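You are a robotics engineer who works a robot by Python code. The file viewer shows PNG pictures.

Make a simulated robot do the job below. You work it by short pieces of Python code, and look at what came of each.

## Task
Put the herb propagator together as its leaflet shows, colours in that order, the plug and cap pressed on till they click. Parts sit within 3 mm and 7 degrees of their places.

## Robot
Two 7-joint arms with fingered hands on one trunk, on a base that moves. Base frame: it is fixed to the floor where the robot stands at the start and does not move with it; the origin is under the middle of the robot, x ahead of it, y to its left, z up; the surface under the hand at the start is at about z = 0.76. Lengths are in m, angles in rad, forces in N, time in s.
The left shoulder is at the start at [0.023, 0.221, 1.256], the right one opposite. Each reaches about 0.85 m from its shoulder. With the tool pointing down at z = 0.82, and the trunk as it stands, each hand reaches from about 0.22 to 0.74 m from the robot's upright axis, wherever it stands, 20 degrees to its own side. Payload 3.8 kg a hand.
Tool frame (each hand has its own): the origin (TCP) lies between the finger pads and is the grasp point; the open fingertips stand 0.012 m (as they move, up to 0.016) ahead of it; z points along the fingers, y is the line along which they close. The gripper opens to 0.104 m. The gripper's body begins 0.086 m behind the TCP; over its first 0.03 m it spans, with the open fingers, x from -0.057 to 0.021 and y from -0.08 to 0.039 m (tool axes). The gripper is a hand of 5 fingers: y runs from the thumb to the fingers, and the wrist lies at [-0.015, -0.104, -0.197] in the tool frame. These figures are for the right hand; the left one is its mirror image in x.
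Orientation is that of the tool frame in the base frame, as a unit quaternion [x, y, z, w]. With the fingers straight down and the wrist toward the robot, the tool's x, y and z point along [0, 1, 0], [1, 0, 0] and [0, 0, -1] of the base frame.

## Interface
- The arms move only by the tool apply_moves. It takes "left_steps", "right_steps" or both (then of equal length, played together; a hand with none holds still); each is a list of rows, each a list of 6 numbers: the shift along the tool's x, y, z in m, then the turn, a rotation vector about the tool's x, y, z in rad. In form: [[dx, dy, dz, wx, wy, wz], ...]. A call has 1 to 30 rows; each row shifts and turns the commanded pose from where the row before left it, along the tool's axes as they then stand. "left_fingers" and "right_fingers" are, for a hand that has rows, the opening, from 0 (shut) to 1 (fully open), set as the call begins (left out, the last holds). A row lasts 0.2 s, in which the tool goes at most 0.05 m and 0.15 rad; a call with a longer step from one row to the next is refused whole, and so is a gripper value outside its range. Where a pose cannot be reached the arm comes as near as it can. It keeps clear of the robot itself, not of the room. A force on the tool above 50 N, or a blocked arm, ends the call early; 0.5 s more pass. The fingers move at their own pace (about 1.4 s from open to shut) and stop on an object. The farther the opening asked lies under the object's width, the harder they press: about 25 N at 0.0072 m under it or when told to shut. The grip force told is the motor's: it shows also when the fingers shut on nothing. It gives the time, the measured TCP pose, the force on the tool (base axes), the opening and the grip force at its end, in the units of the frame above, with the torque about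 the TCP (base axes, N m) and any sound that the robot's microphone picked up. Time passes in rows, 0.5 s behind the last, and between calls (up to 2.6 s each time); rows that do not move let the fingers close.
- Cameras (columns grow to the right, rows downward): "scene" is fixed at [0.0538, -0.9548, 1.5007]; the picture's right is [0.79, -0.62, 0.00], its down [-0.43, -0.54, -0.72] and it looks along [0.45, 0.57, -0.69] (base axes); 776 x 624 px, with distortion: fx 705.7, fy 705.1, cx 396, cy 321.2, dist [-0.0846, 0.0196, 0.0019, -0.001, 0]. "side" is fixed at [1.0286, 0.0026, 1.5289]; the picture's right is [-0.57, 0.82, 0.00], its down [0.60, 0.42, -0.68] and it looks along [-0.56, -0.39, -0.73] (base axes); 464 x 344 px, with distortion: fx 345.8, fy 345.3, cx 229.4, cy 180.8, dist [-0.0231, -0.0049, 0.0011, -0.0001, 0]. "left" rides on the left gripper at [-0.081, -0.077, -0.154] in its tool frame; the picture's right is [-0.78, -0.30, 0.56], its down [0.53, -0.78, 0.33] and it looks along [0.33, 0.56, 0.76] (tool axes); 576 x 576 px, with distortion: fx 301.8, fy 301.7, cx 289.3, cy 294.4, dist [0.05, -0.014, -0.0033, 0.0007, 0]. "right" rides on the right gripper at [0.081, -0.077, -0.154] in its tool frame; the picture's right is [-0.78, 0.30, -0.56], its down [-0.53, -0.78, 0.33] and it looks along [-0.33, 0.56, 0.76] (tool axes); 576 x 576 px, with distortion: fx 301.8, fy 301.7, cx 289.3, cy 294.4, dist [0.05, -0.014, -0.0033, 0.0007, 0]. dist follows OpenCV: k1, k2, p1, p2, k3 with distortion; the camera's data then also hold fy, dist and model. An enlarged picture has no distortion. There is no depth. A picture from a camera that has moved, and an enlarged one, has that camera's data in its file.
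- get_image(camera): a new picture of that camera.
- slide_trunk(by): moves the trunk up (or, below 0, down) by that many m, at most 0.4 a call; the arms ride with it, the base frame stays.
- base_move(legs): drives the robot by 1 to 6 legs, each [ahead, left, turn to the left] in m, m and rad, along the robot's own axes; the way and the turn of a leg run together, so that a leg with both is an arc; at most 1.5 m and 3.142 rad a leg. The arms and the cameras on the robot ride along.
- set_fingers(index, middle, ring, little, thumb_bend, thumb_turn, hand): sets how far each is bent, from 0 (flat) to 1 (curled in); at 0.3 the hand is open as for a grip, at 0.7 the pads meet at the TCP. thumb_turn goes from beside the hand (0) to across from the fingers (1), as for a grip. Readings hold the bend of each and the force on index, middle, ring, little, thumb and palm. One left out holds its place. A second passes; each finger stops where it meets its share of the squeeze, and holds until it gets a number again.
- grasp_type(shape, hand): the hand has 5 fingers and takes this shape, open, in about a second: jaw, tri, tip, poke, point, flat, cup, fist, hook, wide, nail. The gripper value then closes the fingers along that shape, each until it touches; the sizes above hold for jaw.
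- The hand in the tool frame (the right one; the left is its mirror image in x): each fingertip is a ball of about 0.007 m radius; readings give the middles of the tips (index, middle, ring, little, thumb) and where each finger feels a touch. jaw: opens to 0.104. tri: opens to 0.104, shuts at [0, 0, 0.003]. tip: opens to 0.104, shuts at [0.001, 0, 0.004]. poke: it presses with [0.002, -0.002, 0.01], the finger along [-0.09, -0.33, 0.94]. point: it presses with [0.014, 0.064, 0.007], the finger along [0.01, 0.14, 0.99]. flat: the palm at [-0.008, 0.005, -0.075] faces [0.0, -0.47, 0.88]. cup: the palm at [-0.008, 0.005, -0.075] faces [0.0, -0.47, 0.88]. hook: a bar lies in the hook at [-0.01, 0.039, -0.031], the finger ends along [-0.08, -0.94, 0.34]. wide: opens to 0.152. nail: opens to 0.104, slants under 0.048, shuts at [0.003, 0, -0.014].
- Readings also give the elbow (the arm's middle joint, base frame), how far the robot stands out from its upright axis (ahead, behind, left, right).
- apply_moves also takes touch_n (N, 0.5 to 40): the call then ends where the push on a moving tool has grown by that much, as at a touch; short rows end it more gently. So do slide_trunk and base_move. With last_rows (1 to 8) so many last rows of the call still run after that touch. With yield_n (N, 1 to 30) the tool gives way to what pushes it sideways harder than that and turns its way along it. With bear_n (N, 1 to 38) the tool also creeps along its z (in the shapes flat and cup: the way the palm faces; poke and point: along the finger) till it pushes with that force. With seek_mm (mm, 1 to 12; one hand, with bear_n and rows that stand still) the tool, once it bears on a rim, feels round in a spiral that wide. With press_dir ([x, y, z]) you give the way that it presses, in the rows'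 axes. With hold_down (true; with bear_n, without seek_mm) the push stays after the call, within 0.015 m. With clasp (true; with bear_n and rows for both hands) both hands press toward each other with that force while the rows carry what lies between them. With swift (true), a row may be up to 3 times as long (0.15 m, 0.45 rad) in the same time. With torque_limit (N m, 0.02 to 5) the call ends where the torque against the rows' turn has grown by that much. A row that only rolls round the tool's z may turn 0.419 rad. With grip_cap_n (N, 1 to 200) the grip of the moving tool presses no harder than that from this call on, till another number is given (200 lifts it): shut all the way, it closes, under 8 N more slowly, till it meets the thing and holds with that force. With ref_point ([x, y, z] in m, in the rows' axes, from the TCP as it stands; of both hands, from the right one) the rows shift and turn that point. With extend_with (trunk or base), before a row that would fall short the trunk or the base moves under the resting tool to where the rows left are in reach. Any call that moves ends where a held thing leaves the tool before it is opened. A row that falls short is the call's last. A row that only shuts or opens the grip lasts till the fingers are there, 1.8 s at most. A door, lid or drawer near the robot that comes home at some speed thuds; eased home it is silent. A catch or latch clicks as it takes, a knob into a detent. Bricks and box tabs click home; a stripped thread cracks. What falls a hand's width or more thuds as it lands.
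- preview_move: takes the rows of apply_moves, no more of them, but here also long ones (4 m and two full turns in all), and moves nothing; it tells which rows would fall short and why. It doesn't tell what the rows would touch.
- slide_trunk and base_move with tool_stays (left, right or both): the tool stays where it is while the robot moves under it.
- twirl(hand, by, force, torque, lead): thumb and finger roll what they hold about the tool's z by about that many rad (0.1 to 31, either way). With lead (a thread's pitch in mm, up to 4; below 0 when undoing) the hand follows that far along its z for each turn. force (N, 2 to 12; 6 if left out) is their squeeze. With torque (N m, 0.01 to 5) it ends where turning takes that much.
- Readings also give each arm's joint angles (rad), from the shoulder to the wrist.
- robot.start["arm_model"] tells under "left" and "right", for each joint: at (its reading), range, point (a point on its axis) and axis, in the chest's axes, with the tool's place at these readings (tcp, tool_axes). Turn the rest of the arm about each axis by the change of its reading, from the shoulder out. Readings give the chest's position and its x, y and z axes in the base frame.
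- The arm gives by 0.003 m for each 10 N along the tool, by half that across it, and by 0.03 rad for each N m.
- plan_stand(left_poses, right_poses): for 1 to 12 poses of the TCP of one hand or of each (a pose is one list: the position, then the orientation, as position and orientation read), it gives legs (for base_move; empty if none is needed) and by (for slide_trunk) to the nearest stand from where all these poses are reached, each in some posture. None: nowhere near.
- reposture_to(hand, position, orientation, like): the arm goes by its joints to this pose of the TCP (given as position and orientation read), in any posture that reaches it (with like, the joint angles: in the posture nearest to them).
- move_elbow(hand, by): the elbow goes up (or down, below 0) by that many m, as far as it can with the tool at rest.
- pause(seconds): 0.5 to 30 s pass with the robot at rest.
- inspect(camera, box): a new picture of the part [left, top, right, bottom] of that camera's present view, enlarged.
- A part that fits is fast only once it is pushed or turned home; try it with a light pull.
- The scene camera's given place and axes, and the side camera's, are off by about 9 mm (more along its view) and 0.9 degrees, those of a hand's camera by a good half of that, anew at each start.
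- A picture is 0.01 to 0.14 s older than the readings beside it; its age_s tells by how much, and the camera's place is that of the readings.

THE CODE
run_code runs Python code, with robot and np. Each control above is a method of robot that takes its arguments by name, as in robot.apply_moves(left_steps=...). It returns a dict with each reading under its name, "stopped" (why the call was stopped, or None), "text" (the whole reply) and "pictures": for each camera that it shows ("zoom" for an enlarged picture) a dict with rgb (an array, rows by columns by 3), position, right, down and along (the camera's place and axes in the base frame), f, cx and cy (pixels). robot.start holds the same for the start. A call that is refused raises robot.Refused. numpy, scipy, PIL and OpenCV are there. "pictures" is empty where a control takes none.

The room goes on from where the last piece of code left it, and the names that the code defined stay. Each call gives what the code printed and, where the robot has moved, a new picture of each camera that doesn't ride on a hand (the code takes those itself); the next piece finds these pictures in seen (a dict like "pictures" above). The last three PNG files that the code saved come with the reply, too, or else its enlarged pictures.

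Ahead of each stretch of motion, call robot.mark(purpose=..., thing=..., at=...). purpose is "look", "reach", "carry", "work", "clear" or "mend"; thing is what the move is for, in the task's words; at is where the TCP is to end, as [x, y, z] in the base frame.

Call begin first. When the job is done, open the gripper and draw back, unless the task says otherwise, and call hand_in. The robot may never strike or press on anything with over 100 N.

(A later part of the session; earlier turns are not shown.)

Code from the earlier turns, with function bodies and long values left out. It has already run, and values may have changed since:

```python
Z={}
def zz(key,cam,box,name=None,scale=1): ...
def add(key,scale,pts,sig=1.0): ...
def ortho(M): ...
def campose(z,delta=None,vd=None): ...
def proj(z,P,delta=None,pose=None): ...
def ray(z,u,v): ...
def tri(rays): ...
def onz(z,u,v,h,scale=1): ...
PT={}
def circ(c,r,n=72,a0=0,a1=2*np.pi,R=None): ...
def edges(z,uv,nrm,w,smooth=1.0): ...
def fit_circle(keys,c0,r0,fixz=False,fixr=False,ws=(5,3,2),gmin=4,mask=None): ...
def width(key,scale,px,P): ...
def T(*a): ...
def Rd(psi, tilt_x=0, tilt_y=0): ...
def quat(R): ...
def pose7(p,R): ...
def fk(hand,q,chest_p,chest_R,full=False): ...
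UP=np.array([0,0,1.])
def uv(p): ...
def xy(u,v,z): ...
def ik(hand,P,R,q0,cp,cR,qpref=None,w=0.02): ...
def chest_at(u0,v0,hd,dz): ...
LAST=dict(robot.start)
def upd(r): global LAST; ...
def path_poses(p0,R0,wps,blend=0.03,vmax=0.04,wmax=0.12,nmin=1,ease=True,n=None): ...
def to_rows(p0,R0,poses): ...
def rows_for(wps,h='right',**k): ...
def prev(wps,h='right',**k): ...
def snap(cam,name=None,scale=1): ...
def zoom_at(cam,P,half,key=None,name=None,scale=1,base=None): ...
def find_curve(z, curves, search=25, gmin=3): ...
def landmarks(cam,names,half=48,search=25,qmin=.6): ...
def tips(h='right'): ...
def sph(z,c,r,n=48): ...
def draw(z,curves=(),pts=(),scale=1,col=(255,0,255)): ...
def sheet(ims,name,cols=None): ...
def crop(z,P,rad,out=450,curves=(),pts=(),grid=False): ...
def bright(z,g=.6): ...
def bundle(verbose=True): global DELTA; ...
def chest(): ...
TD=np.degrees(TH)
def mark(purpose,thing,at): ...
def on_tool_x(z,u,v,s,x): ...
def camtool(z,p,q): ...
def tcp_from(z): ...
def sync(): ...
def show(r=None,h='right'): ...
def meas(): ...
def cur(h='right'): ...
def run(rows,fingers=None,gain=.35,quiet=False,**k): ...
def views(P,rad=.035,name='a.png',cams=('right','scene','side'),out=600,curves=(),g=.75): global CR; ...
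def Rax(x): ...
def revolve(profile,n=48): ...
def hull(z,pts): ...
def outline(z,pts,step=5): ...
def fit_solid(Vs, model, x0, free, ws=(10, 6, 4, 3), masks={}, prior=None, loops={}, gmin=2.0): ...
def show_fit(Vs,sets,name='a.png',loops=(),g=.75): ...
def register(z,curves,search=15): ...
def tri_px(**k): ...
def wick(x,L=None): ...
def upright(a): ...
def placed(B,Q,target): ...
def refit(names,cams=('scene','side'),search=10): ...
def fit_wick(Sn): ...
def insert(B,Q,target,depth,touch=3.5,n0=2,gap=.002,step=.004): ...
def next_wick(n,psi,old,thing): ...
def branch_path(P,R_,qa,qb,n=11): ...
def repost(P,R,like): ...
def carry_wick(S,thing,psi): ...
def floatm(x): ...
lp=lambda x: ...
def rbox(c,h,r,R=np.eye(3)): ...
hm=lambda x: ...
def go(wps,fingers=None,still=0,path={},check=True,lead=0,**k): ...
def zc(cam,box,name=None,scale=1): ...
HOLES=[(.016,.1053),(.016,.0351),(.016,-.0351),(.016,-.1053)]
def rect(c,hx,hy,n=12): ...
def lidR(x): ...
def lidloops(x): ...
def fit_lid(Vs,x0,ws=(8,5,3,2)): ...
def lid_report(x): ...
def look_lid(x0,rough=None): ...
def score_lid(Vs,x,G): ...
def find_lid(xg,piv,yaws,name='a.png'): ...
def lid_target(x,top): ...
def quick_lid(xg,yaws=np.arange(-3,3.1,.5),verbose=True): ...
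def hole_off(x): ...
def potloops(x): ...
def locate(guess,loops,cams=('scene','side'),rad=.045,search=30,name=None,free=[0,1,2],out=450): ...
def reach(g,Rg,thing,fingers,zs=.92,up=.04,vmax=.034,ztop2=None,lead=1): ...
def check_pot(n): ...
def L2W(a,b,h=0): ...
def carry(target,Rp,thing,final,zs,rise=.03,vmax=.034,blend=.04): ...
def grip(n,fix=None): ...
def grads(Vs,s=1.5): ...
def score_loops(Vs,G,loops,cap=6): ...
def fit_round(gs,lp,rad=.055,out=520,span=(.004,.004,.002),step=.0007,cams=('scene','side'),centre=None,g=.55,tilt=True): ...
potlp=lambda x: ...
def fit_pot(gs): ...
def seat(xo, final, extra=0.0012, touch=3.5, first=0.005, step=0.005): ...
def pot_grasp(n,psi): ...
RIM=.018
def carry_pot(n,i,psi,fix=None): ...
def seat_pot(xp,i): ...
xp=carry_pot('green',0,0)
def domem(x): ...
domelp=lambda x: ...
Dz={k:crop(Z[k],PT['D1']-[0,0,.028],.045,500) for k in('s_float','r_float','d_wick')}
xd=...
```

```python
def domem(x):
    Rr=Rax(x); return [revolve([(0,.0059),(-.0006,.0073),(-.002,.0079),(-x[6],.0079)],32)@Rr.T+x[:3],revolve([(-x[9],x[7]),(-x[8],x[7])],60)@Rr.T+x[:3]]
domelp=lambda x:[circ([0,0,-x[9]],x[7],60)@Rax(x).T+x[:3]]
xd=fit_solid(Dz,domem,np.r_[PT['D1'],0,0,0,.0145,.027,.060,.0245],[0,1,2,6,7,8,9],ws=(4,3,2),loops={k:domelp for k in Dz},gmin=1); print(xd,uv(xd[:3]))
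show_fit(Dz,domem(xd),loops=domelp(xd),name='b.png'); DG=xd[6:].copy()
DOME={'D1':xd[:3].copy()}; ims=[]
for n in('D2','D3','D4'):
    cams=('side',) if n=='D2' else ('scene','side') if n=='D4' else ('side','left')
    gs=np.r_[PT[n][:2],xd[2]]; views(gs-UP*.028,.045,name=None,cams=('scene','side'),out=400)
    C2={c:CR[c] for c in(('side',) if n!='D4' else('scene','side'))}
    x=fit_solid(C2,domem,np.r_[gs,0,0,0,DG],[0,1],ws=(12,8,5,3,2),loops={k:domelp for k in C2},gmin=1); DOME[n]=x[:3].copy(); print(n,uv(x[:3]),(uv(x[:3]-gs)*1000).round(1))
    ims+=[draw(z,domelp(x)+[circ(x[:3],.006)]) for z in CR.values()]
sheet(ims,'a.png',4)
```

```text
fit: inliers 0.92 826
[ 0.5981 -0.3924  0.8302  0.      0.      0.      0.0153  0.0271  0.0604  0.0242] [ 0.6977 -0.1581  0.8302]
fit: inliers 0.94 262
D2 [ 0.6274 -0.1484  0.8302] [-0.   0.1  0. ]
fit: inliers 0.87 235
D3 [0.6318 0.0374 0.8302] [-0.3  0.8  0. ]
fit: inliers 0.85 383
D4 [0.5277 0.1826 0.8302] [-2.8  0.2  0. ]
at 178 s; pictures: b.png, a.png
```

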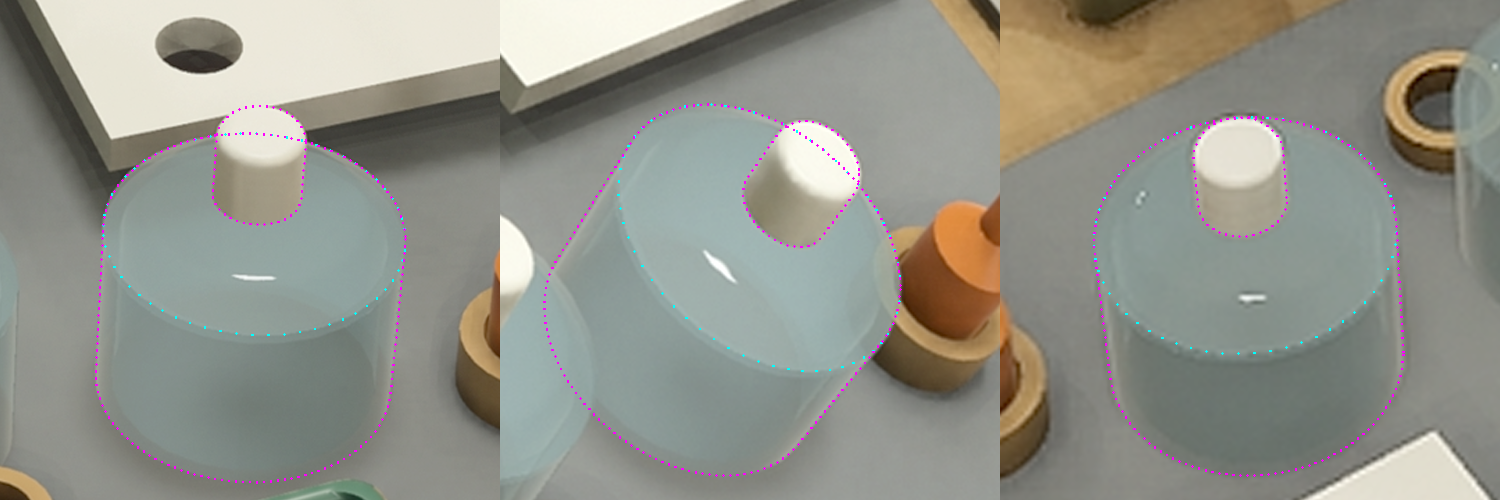

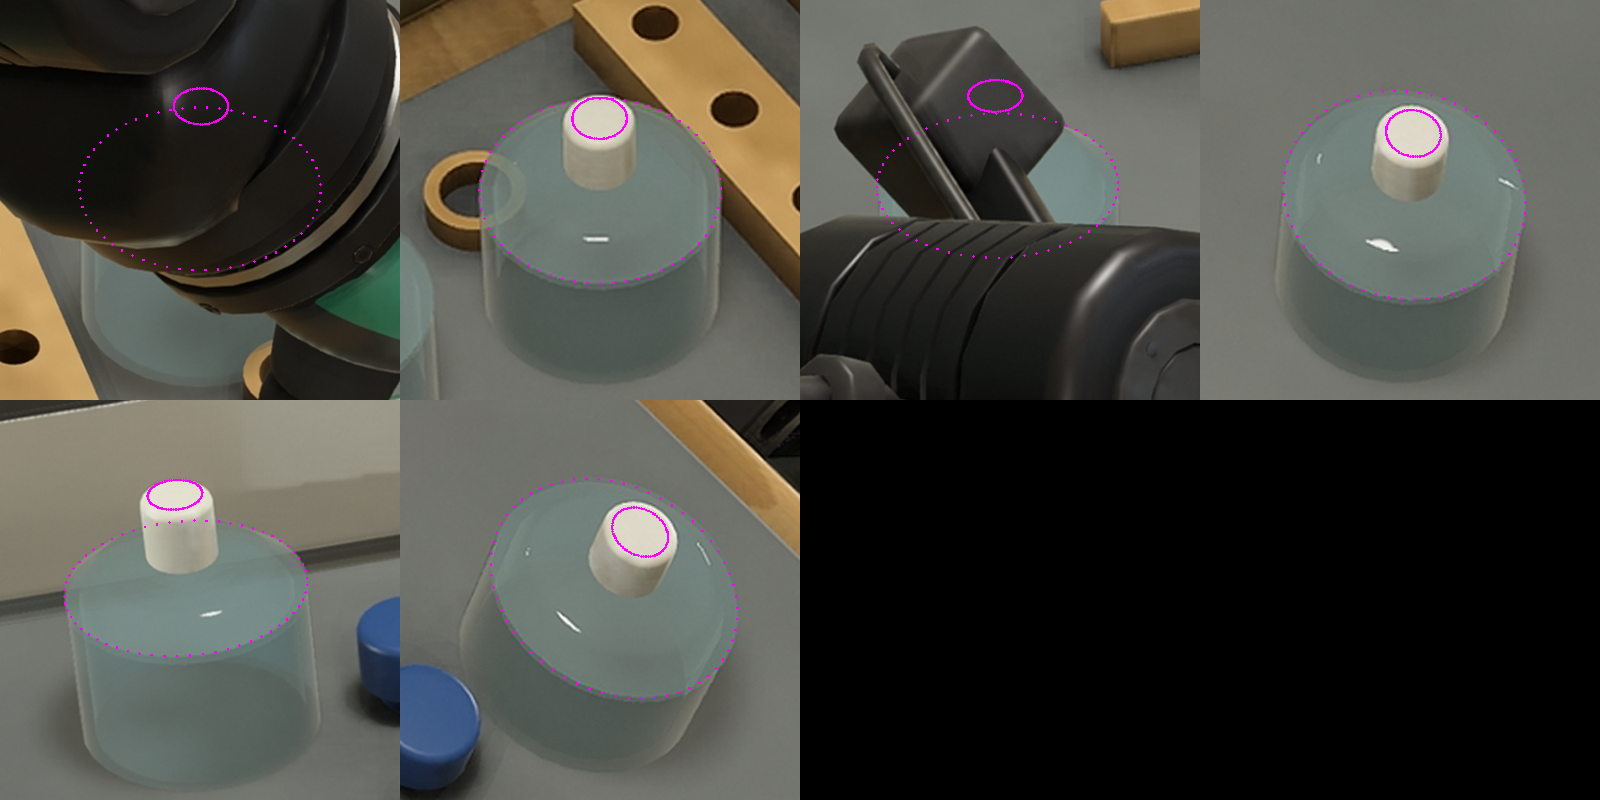

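```python
def dome_grasp(n,psi):
    Rg=Rd(TD+psi); return DOME[n]-UP*.003+Rg@[0,.0005,0],Rg
def check_dome(n):
    tp=tips(); views(DOME[n]-[0,0,.008],.045,curves=[circ(DOME[n],.006)]+[circ(tp[i],.0003) for i in(0,4)],out=500)
g,Rg=dome_grasp('D1',8)
reach(g,Rg,'first dome',.55,zs=.915,ztop2=.915,vmax=.03); check_dome('D1')
PP={}
def measure_pots():
    for i in range(4):
        x=fit_round(L2W(*HOLES[i],RIM),potlp,span=(.0015,.0015,.001),tilt=True); PP[i]=x[:3].copy()
import shutil; shutil.copy('a.png','b.png')
measure_pots()
```

```text
t 181.5 stop: None | uv [ 0.6979 -0.1578  0.8267] read [ 0.6981 -0.157   0.8246] F [0.9, -0.4, -0.1] M [0.0, -0.01, 0.02] open 0.0569 grip 0.0 ff [0.0, 0.0, 0.0, 0.1, 0.0, 0.0]
   cam-aim [-1.3  0.2 -0.3] read-aim [-0.1  1.  -2.6] rot [ 2.4 -0.   3.3]
   q [0.703, 0.658, -0.785, 1.787, 0.496, -1.218, 0.648]
fit: inliers 0.95 266
off [-0.7 -0.1 -0.2] axis [0.0013 0.0006 1.    ]
fit: inliers 0.95 262
off [ 0.2  0.7 -0.2] axis [0.0024 0.0001 1.    ]
fit: inliers 0.93 271
off [ 0.1 -0.2 -0. ] axis [ 0.0023 -0.0004  1.    ]
fit: inliers 0.95 268
off [ 1.1 -0.8 -0.1] axis [ 0.0013 -0.0027  1.    ]
at 182 s; pictures: scene, side, b.png, a.png
```

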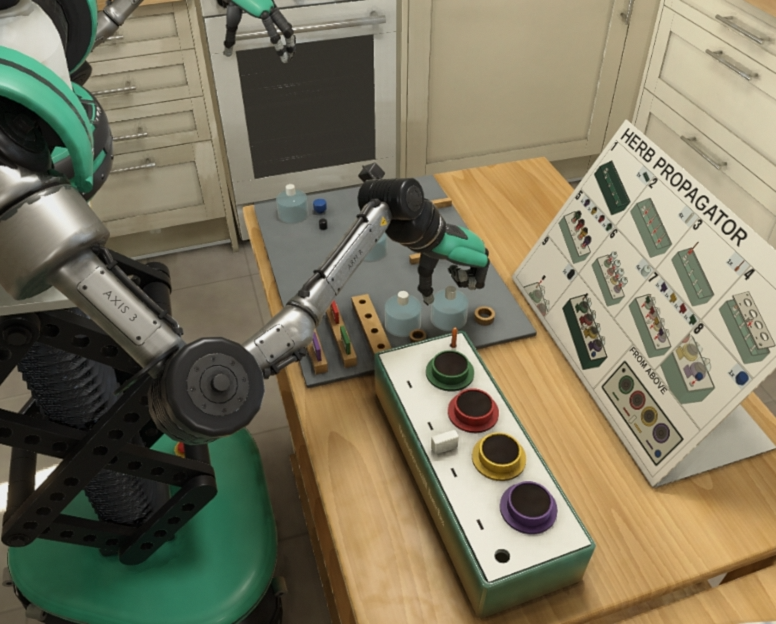

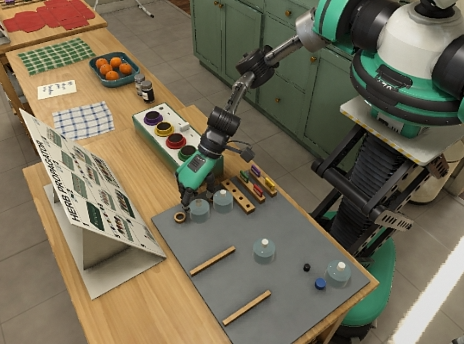

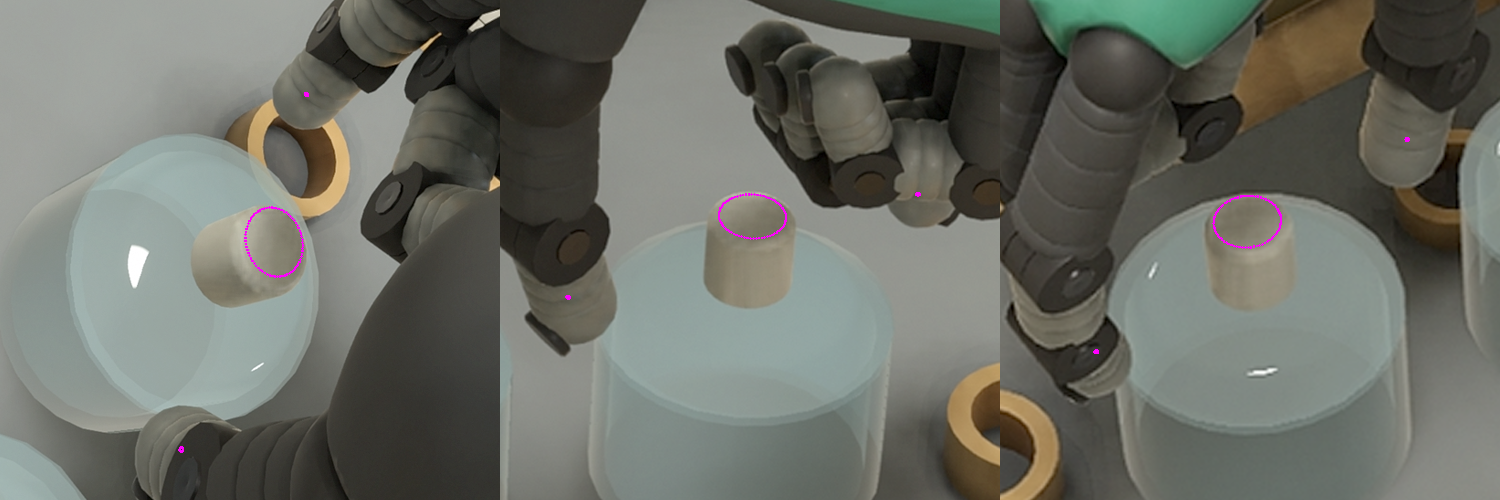

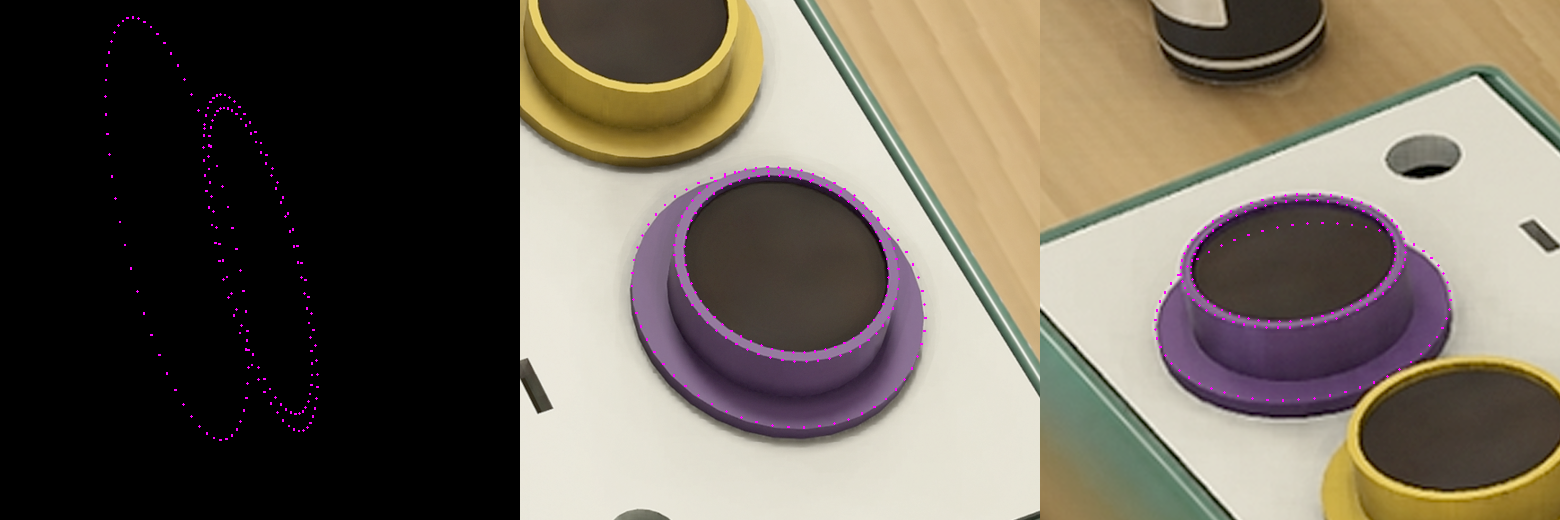

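```python
DH=DG[2]; FL=.0145
def fit_dome(gs,span=.003):
    views(gs-UP*.035,.055,name=None,out=520)
    C2={c:bright(CR[c],.8) for c in('scene','side')}; G=grads(C2); best=[]
    def lps(x): return domelp(x)+[circ([0,0,-DH],DG[1],60)@Rax(x).T+x[:3]]
    for a in np.arange(-span,span+1e-6,.001):
      for b in np.arange(-span,span+1e-6,.001):
        for h in(-.002,0,.002):
          for tu in(-.04,0,.04):
            for tv_ in(-.04,0,.04):
              w=xy(tu,tv_,0); x=np.r_[gs+xy(a,b,h),w,DG]; best.append((score_loops(C2,G,lps(x),3),x))
    x=max(best,key=lambda t:t[0])[1]
    x=fit_solid(C2,domem,x,[0,1,2,3,4],ws=(6,4,3,2),loops={k:domelp for k in C2},gmin=1)
    a=Rax(x)[:,2]; print('top off',(uv(x[:3]-gs)*1000).round(1),'bottom off',(uv(x[:3]-a*DH-gs+UP*DH)*1000).round(1),'axis',uv(a))
    show_fit(CR,domem(x),loops=domelp(x),g=.9); return x
def carry_dome(n,i,psi,fix=None):
    grip(8,fix); p,R=cur(); Rp=Rd(TD+psi); off=R.T@(DOME[n]-p)
    H=PP[i]+UP*(DH+.006); t=H-Rp@off
    carry(t,Rp,'dome onto the '+['green','red','yellow','purple'][i]+' pot',t-UP*.0205,.955,vmax=.036,blend=.035)
    return fit_dome(H)
xd=carry_dome('D1',3,-5,fix=xy(0,-.0003,.0015))
```

```text
t 183.0 stop: None | uv [ 0.6984 -0.1579  0.828 ] read [ 0.6992 -0.1575  0.8263] F [-0.7, 0.2, 0.6] M [0.0, -0.01, -0.01] open 0.0243 grip 0.1 ff [0.0, 0.0, 0.1, 0.0, 0.0, 0.0]
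   extra {'left_mean force': [0.11, -0.26, -0.32], 'right_mean force': [0.1, -0.15, 0.17]}
   cam-aim [1.2 0.3 0.6] read-aim [ 1.3  0.6 -1.9] rot [ 0.7 -0.   2.5]
Traceback (most recent call last):
  File "code75", line 22, in <module>
    xd=carry_dome('D1',3,-5,fix=xy(0,-.0003,.0015))
  File "code75", line 18, in carry_dome
    grip(8,fix); p,R=cur(); Rp=Rd(TD+psi); off=R.T@(DOME[n]-p)
    ~~~~^^^^^^^
  File "code63", line 11, in grip
    f=LAST['right_finger forces']; assert f[0]>n*.5 and f[4]>n*.5,f
                                          ^^^^^^^^^^^^^^^^^^^^^^^
AssertionError: [0.0, 0.0, 0.1, 0.0, 0.0, 0.0]
at 183 s; pictures: scene, side
```

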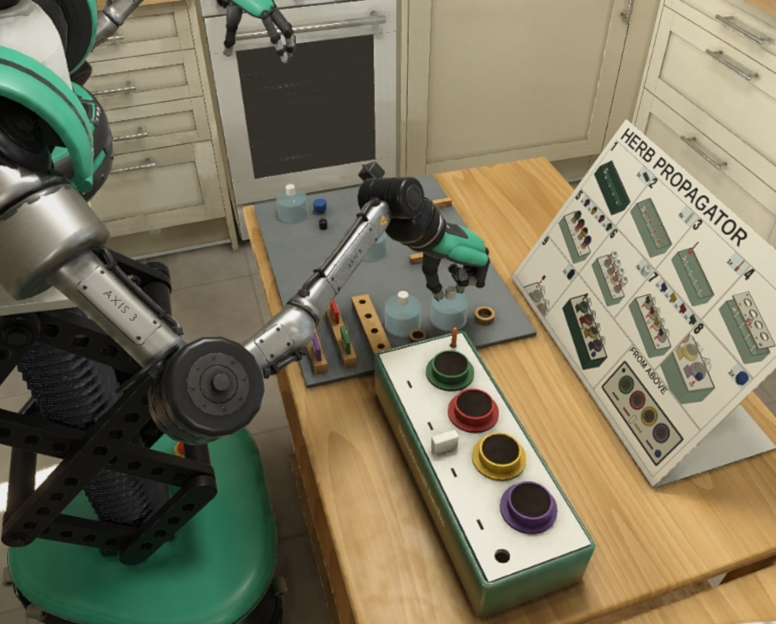

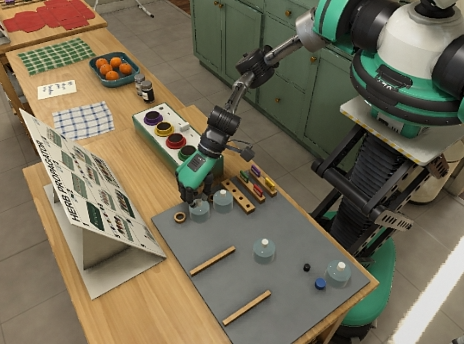

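```python
def grip(n,fix=None):
    if fix is None: go([],fingers=0,still=1,grip_cap_n=n,quiet=True)
    else:
        p,R=cur(); go([(p+fix,R)],fingers=0,still=4,grip_cap_n=n,path=dict(n=1),quiet=True)
    for k in range(2):
        f=LAST['right_finger forces']
        if f[0]>n*.5 and f[4]>n*.5: break
        go([],still=2,quiet=True)
    show(); f=LAST['right_finger forces']; assert f[0]>n*.5 and f[4]>n*.5,f
xd=carry_dome('D1',3,-5)
```

```text
t 184.0 stop: None | uv [ 0.6984 -0.1579  0.828 ] read [ 0.6985 -0.1582  0.8277] F [0.6, 0.5, -0.2] M [0.0, 0.01, 0.0] open 0.0107 grip 7.9 ff [7.3, 0.0, 0.0, 0.0, 7.2, 0.0]
   extra {'left_mean force': [-0.27, 0.24, -0.24], 'right_mean force': [-0.07, -0.02, 0.46], 'right_touch': [[0.0009, 0.0053, 0.0041], None, None, None, [-0.0002, -0.0108, 0.0027]]}
t 187.9 stop: None | uv [ 0.6465 -0.5297  0.9182] read [ 0.6462 -0.5308  0.9179] F [-0.3, 0.2, -0.2] M [-0.01, -0.01, -0.02] open 0.0091 grip 8.0 ff [7.6, 0.0, 0.1, 0.0, 7.6, 0.0]
   extra {'right_touch': [[0.0011, 0.0045, 0.0041], None, None, None, [-0.0002, -0.0112, 0.0027]]}
   cam-aim [-0.7 -1.7  0.3] read-aim [-0.5 -1.7 -0.3] rot [-1.7 -0.  -3.2]
   q [0.223, 1.613, -0.312, 1.642, 1.463, -0.731, 0.218]
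fit: inliers 0.93 475
top off [-2.8 -1.3  0.3] bottom off [-3.4 -1.1  0.3] axis [ 0.0096 -0.0038  0.9999]
at 188 s; pictures: scene, side, a.png
```

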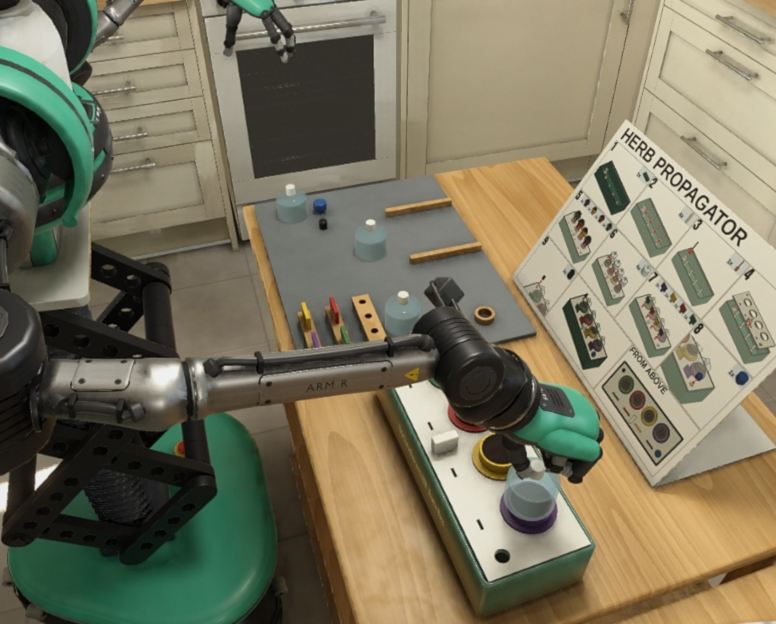

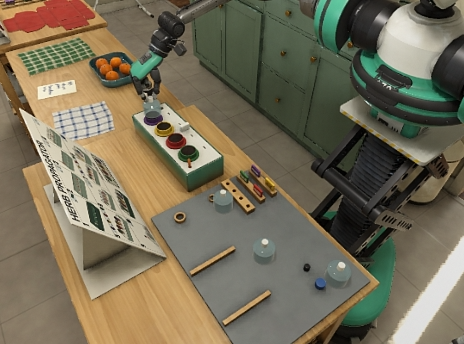

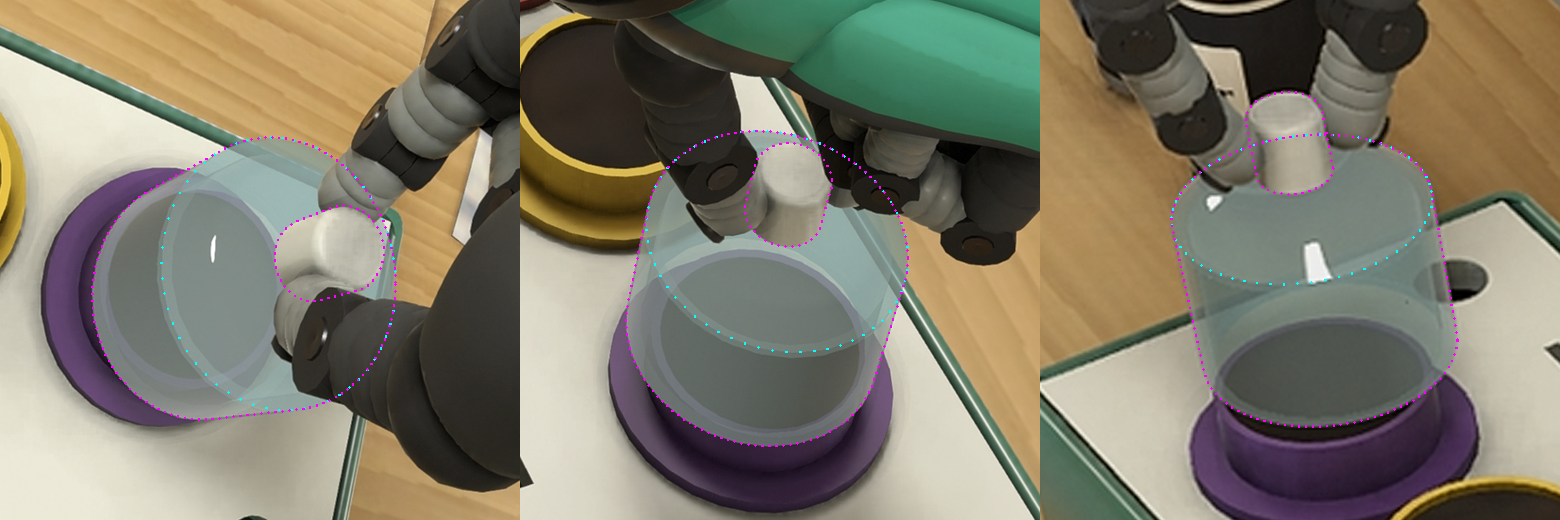

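```python
def seat(xo,final,extra=.0012,touch=3.5,first=.005,step=.005,n0=2):
    a=Rax(xo)[:,2]; h=xo[2]-final[2]
    pa,Ra=placed(xo[:3],upright(a),final+UP*(h-first)); p,R=cur(); D=h-first+extra; n1=int(np.ceil(D/step))
    poses=path_poses(p,R,[(pa,Ra)],n=n0,ease=False)+[(pa-UP*D*(i+1)/n1,Ra) for i in range(n1)]
    r=run(to_rows(p,R,poses),touch_n=touch); left=cur()[0][2]-(pa[2]-(h-first)); print('left to go mm',round(left*1000,1)); return left
def seat_dome(xd,i):
    F=PP[i]+UP*(DH-FL)
    seat(xd,F,extra=.0006,touch=3,first=.002,step=.004,n0=2)
    x=fit_dome(F,span=.002); e=x[:3]-F
    return abs(e[2])<.0013 and np.linalg.norm(e[:2])<.002 and Rax(x)[2,2]>.9994
print(seat_dome(xd,3))
```

```text
t 190.2 stop: stopped in row 7 (right hand): the force on the tool changed by as much as was asked; the commanded pose now lies on the row's line, as far along as the tool got | uv [ 0.6493 -0.5283  0.8977] read [ 0.6488 -0.5286  0.8967] F [-0.3, -0.9, 1.2] M [0.0, -0.02, 0.02] open 0.01 grip 8.2 ff [8.1, 0.1, 0.0, 0.0, 8.5, 0.0]
   extra {'right_touch': [[0.0018, 0.0048, 0.0036], None, None, None, [0.0008, -0.0112, 0.0036]], 'stopped in row 7 (right hand)': "the force on the tool changed by as much as was asked; the commanded pose now lies on the row's line, as far along as the tool got"}
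   cam-aim [0.4 0.4 1.9] read-aim [-0.6 -0.2 -0.1] rot [-3.   2.8 -1.5]
left to go mm 0.3
fit: inliers 0.91 462
top off [1.1 1.7 0.5] bottom off [0.4 1.2 0.5] axis [0.0113 0.0072 0.9999]
False
at 190 s; pictures: scene, side, a.png
```

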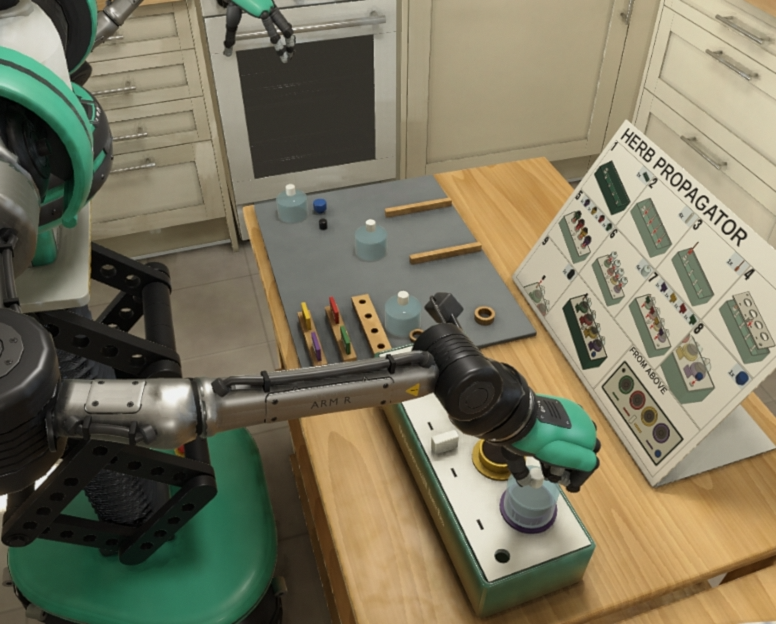

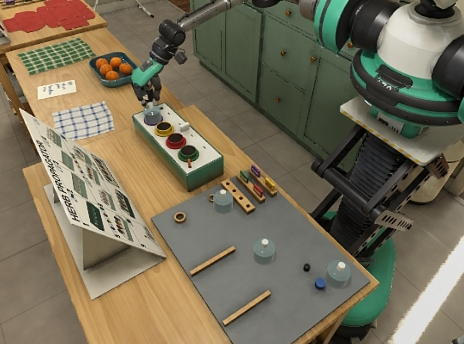

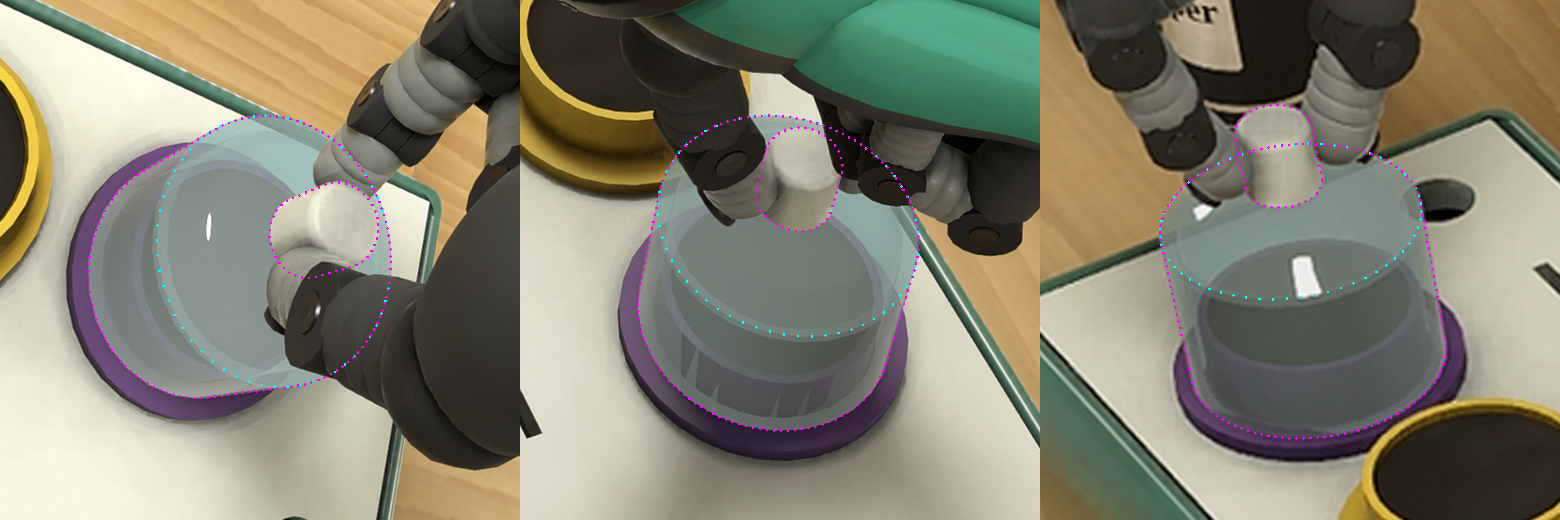

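```python
def dome_grasp(n,psi):
    Rg=Rd(TD+psi); return DOME[n]-UP*.002+Rg@[0,.001,0],Rg
g,Rg=dome_grasp('D2',3)
reach(g,Rg,'second dome',.27,zs=.945,ztop2=.92,vmax=.036); check_dome('D2')
```

```text
t 195.2 stop: None | uv [ 0.6281 -0.1482  0.8287] read [ 0.6277 -0.1476  0.8287] F [1.1, -0.7, -0.5] M [-0.04, -0.02, 0.01] open 0.0254 grip 0.0 ff [0.0, 0.0, 0.0, 0.0, 0.1, 0.0]
   cam-aim [-0.9  0.2  2. ] read-aim [-0.7  0.8  0.5] rot [-3.6 -2.3  2.5]
   q [0.579, 0.747, -0.805, 2.066, 0.368, -1.354, 0.88]
at 195 s; pictures: scene, side, a.png
```

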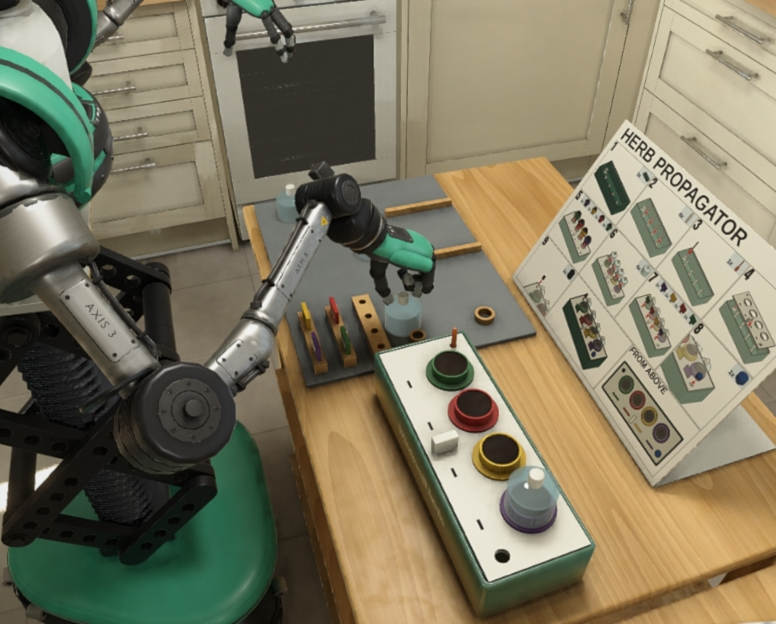

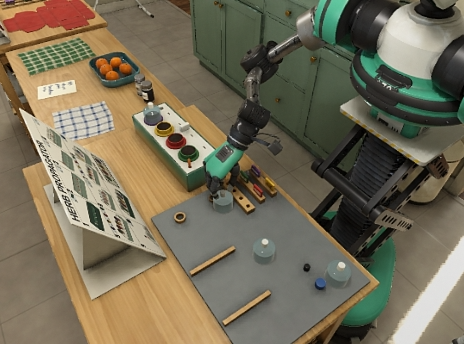

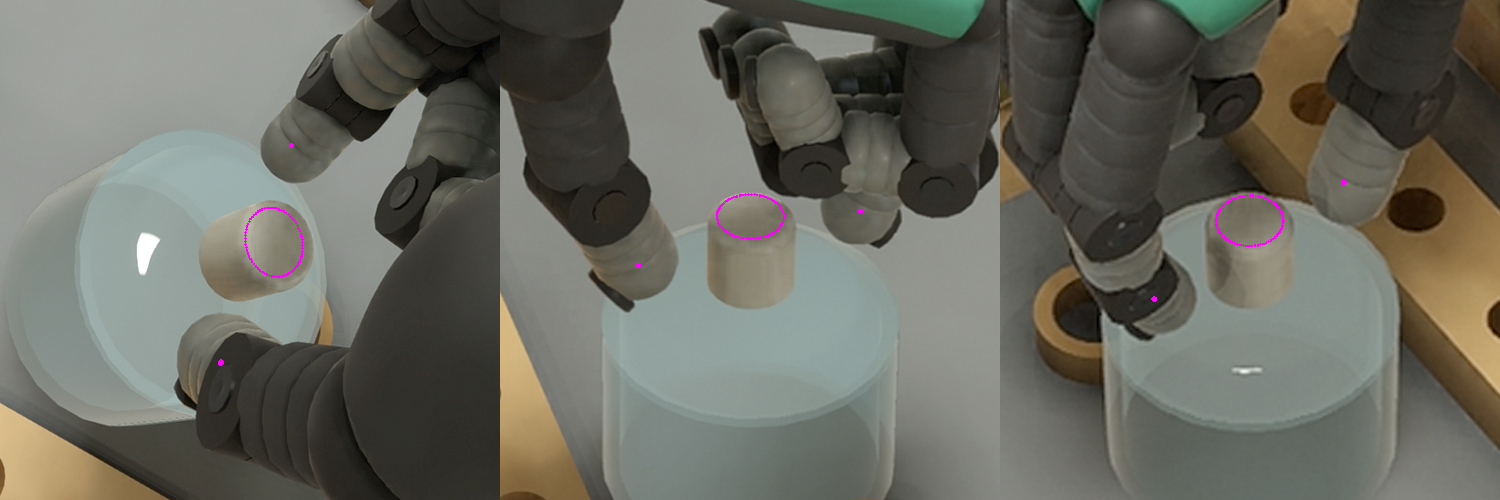

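```python
def touch_mid():
    t=LAST.get('right_touch'); return (np.array(t[0])+np.array(t[4]))/2
def carry_dome(n,i,psi,fix=None):
    grip(8,fix); p,R=cur(); Rp=Rd(TD+psi); off=R.T@(DOME[n]-p); off[1]=touch_mid()[1]
    H=PP[i]+UP*(DH+.006); t=H-Rp@off
    carry(t,Rp,'dome onto the '+['green','red','yellow','purple'][i]+' pot',t-UP*.0205,.955,vmax=.036,blend=.035)
    return fit_dome(H)
xd=carry_dome('D2',2,-2)
```

```text
t 196.3 stop: None | uv [ 0.6281 -0.1482  0.8287] read [ 0.6277 -0.1476  0.8287] F [0.0, -0.3, -0.3] M [-0.02, 0.0, 0.03] open 0.0093 grip 8.1 ff [5.9, 0.1, 0.0, 0.0, 6.1, 0.0]
   extra {'left_mean force': [0.17, 0.3, -0.18], 'right_mean force': [-0.04, -0.2, 0.23], 'right_touch': [[0.0008, 0.006, 0.0048], None, None, None, [0.0004, -0.01, 0.0035]]}
t 199.7 stop: None | uv [ 0.6445 -0.4583  0.9195] read [ 0.6464 -0.4584  0.9198] F [-0.7, -0.2, 0.1] M [-0.02, -0.01, 0.01] open 0.0077 grip 7.6 ff [7.7, 0.1, 0.0, 0.0, 7.8, 0.0]
   extra {'right_touch': [[0.0004, 0.0063, 0.004], None, None, None, [0.0, -0.0089, 0.0027]]}
   cam-aim [ 0.4 -0.1  2.4] read-aim [ 2.3 -0.1  0.9] rot [-1.6 -0.4  0.2]
   q [0.037, 1.347, 0.058, 1.829, 1.155, -0.991, 0.325]
fit: inliers 0.92 491
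top off [ 2.4 -0.9  0.8] bottom off [ 1.3 -0.   0.8] axis [ 0.0186 -0.0144  0.9997]
at 200 s; pictures: scene, side, a.png
```

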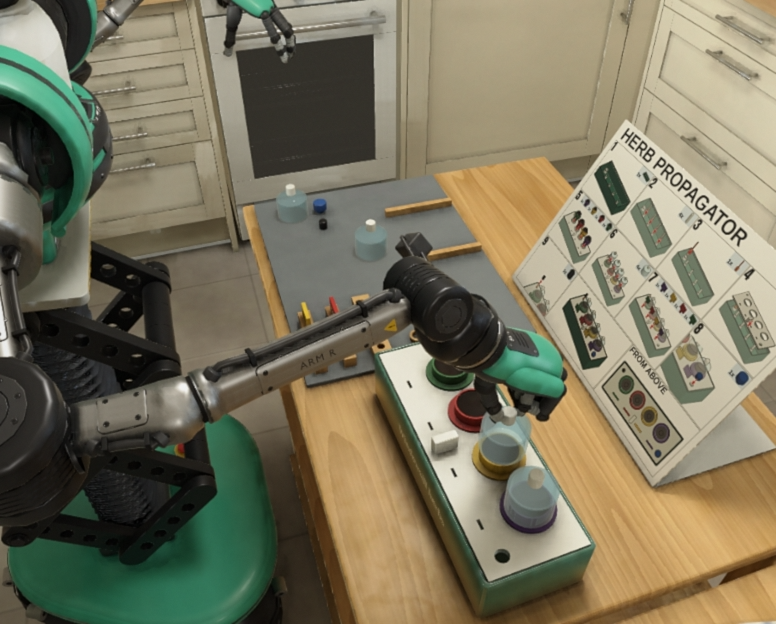

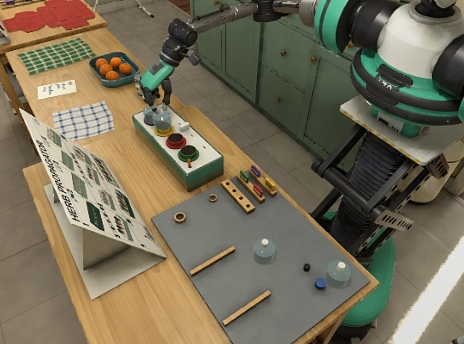

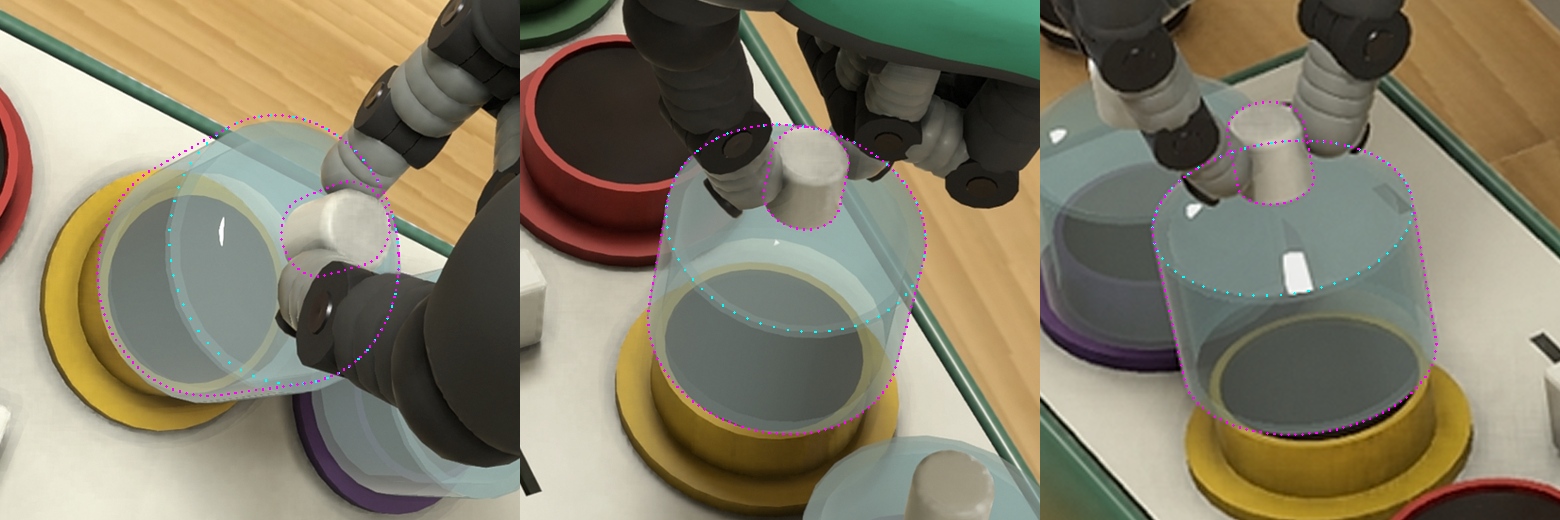

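```python
def seat_dome(xd,i):
    F=PP[i]+UP*(DH-FL)
    seat(xd,F,extra=.0002,touch=3,first=.002,step=.004,n0=2)
    x=fit_dome(F,span=.002); e=x[:3]-F
    return abs(e[2])<.0015 and np.linalg.norm(e[:2])<.0025 and Rax(x)[2,2]>.9994
if seat_dome(xd,2):
    g,Rg=dome_grasp('D3',8)
    reach(g,Rg,'third dome',.27,zs=.945,ztop2=.91,vmax=.038); check_dome('D3')
```

```text
t 201.6 stop: None | uv [ 0.6426 -0.4572  0.8981] read [ 0.6439 -0.4573  0.8981] F [0.4, 0.2, 2.3] M [0.01, 0.01, 0.0] open 0.0085 grip 8.1 ff [7.5, 0.0, 0.0, 0.0, 7.9, 0.0]
   extra {'right_touch': [[0.0001, 0.0056, 0.0046], None, None, None, [0.0004, -0.0096, 0.0035]]}
   cam-aim [1.  1.3 0.2] read-aim [1.8 0.2 0.1] rot [-0.8  3.2  1.1]
left to go mm -0.1
fit: inliers 0.93 482
top off [-0.5  0.3  0.2] bottom off [-0.6  0.4  0.2] axis [ 0.0014 -0.0018  1.    ]
t 206.9 stop: None | uv [0.6326 0.0379 0.8278] read [0.633  0.0383 0.8263] F [-0.9, 0.0, -0.8] M [-0.01, 0.02, -0.01] open 0.029 grip 0.1 ff [0.1, 0.0, 0.0, 0.0, 0.1, 0.1]
   cam-aim [-1.7  1.2 -0.4] read-aim [ 0.1  0.8 -1.9] rot [-1.  -0.3 -1.5]
   q [0.789, 0.243, -1.075, 1.752, 0.183, -1.482, 0.967]
at 207 s; pictures: scene, side, a.png
```

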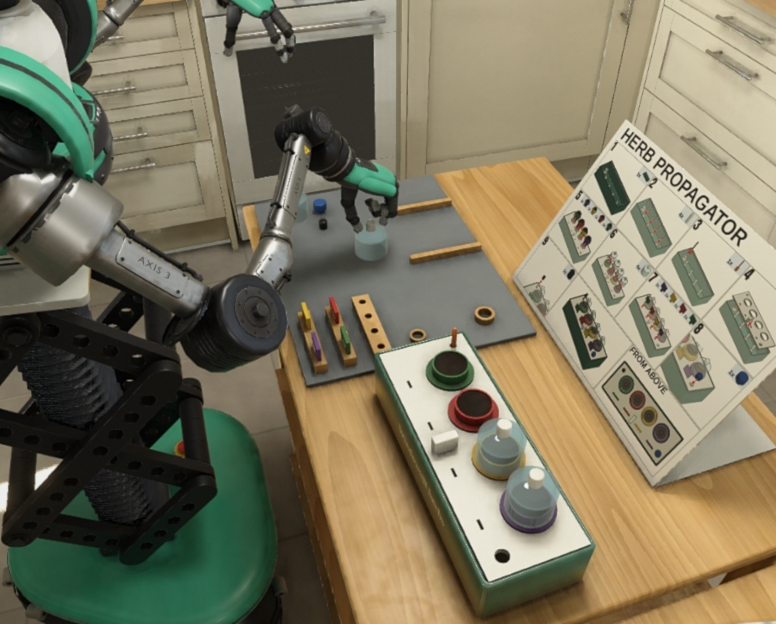

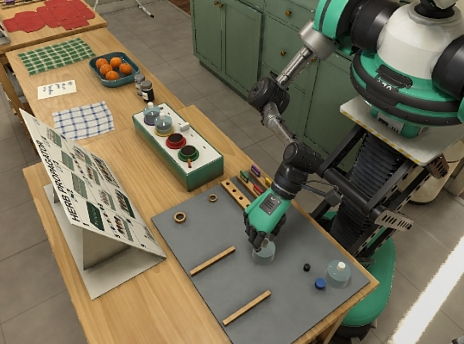

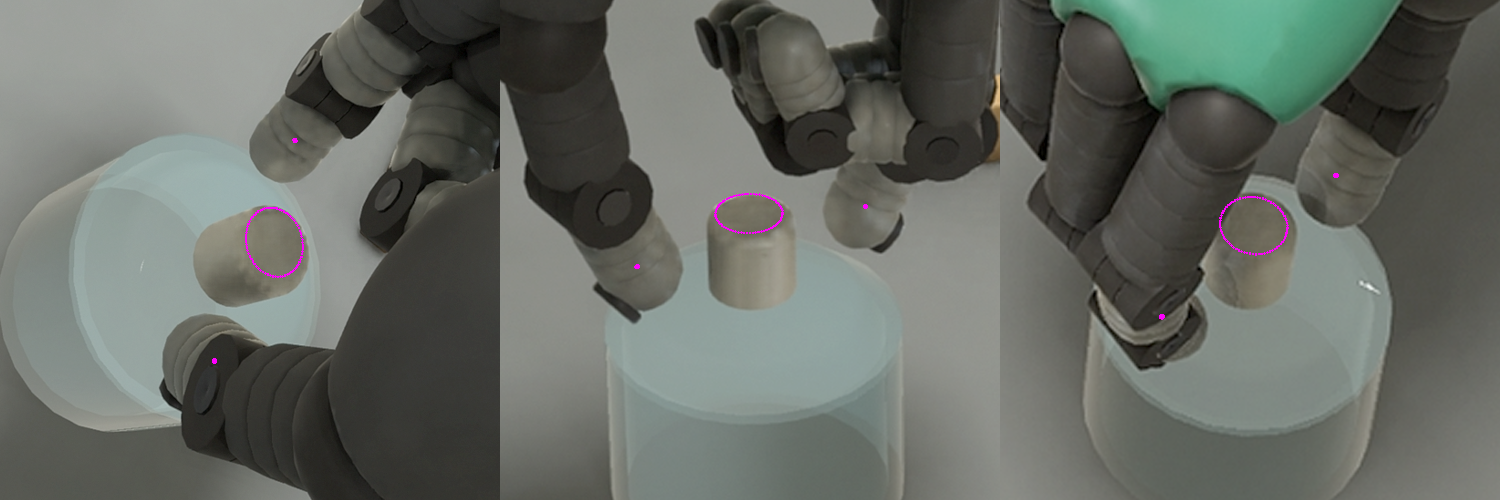

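```python
xd=carry_dome('D3',1,2)
```

```text
t 208.2 stop: None | uv [0.6326 0.0379 0.8278] read [0.6331 0.038  0.826 ] F [0.6, -0.1, 0.0] M [0.03, 0.02, 0.01] open 0.0129 grip 7.5 ff [5.5, 0.0, 0.0, 0.0, 6.0, 0.0]
   extra {'left_mean force': [-0.22, -0.01, 0.15], 'right_mean force': [0.06, 0.22, -0.18], 'right_touch': [[-0.0014, 0.0088, 0.0045], None, None, None, [0.0006, -0.0068, 0.0031]]}
t 212.3 stop: None | uv [ 0.6378 -0.3871  0.9178] read [ 0.6379 -0.3869  0.9165] F [-0.5, 0.2, -0.6] M [0.02, -0.03, -0.02] open 0.0126 grip 7.7 ff [6.2, 0.0, 0.0, 0.0, 6.6, 0.0]
   extra {'right_touch': [[-0.0018, 0.0085, 0.0044], None, None, None, [-0.0004, -0.0054, 0.0035]]}
   cam-aim [-1.1 -1.   0.7] read-aim [-0.1  0.  -1.5] rot [-0.2  0.3 -5. ]
   q [0.148, 1.292, -0.066, 1.99, 1.042, -1.063, 0.447]
fit: inliers 0.95 489
top off [ 0.1 -2.9  1.3] bottom off [-1.6 -1.9  1.3] axis [ 0.0284 -0.0161  0.9995]
at 212 s; pictures: scene, side, a.png
```

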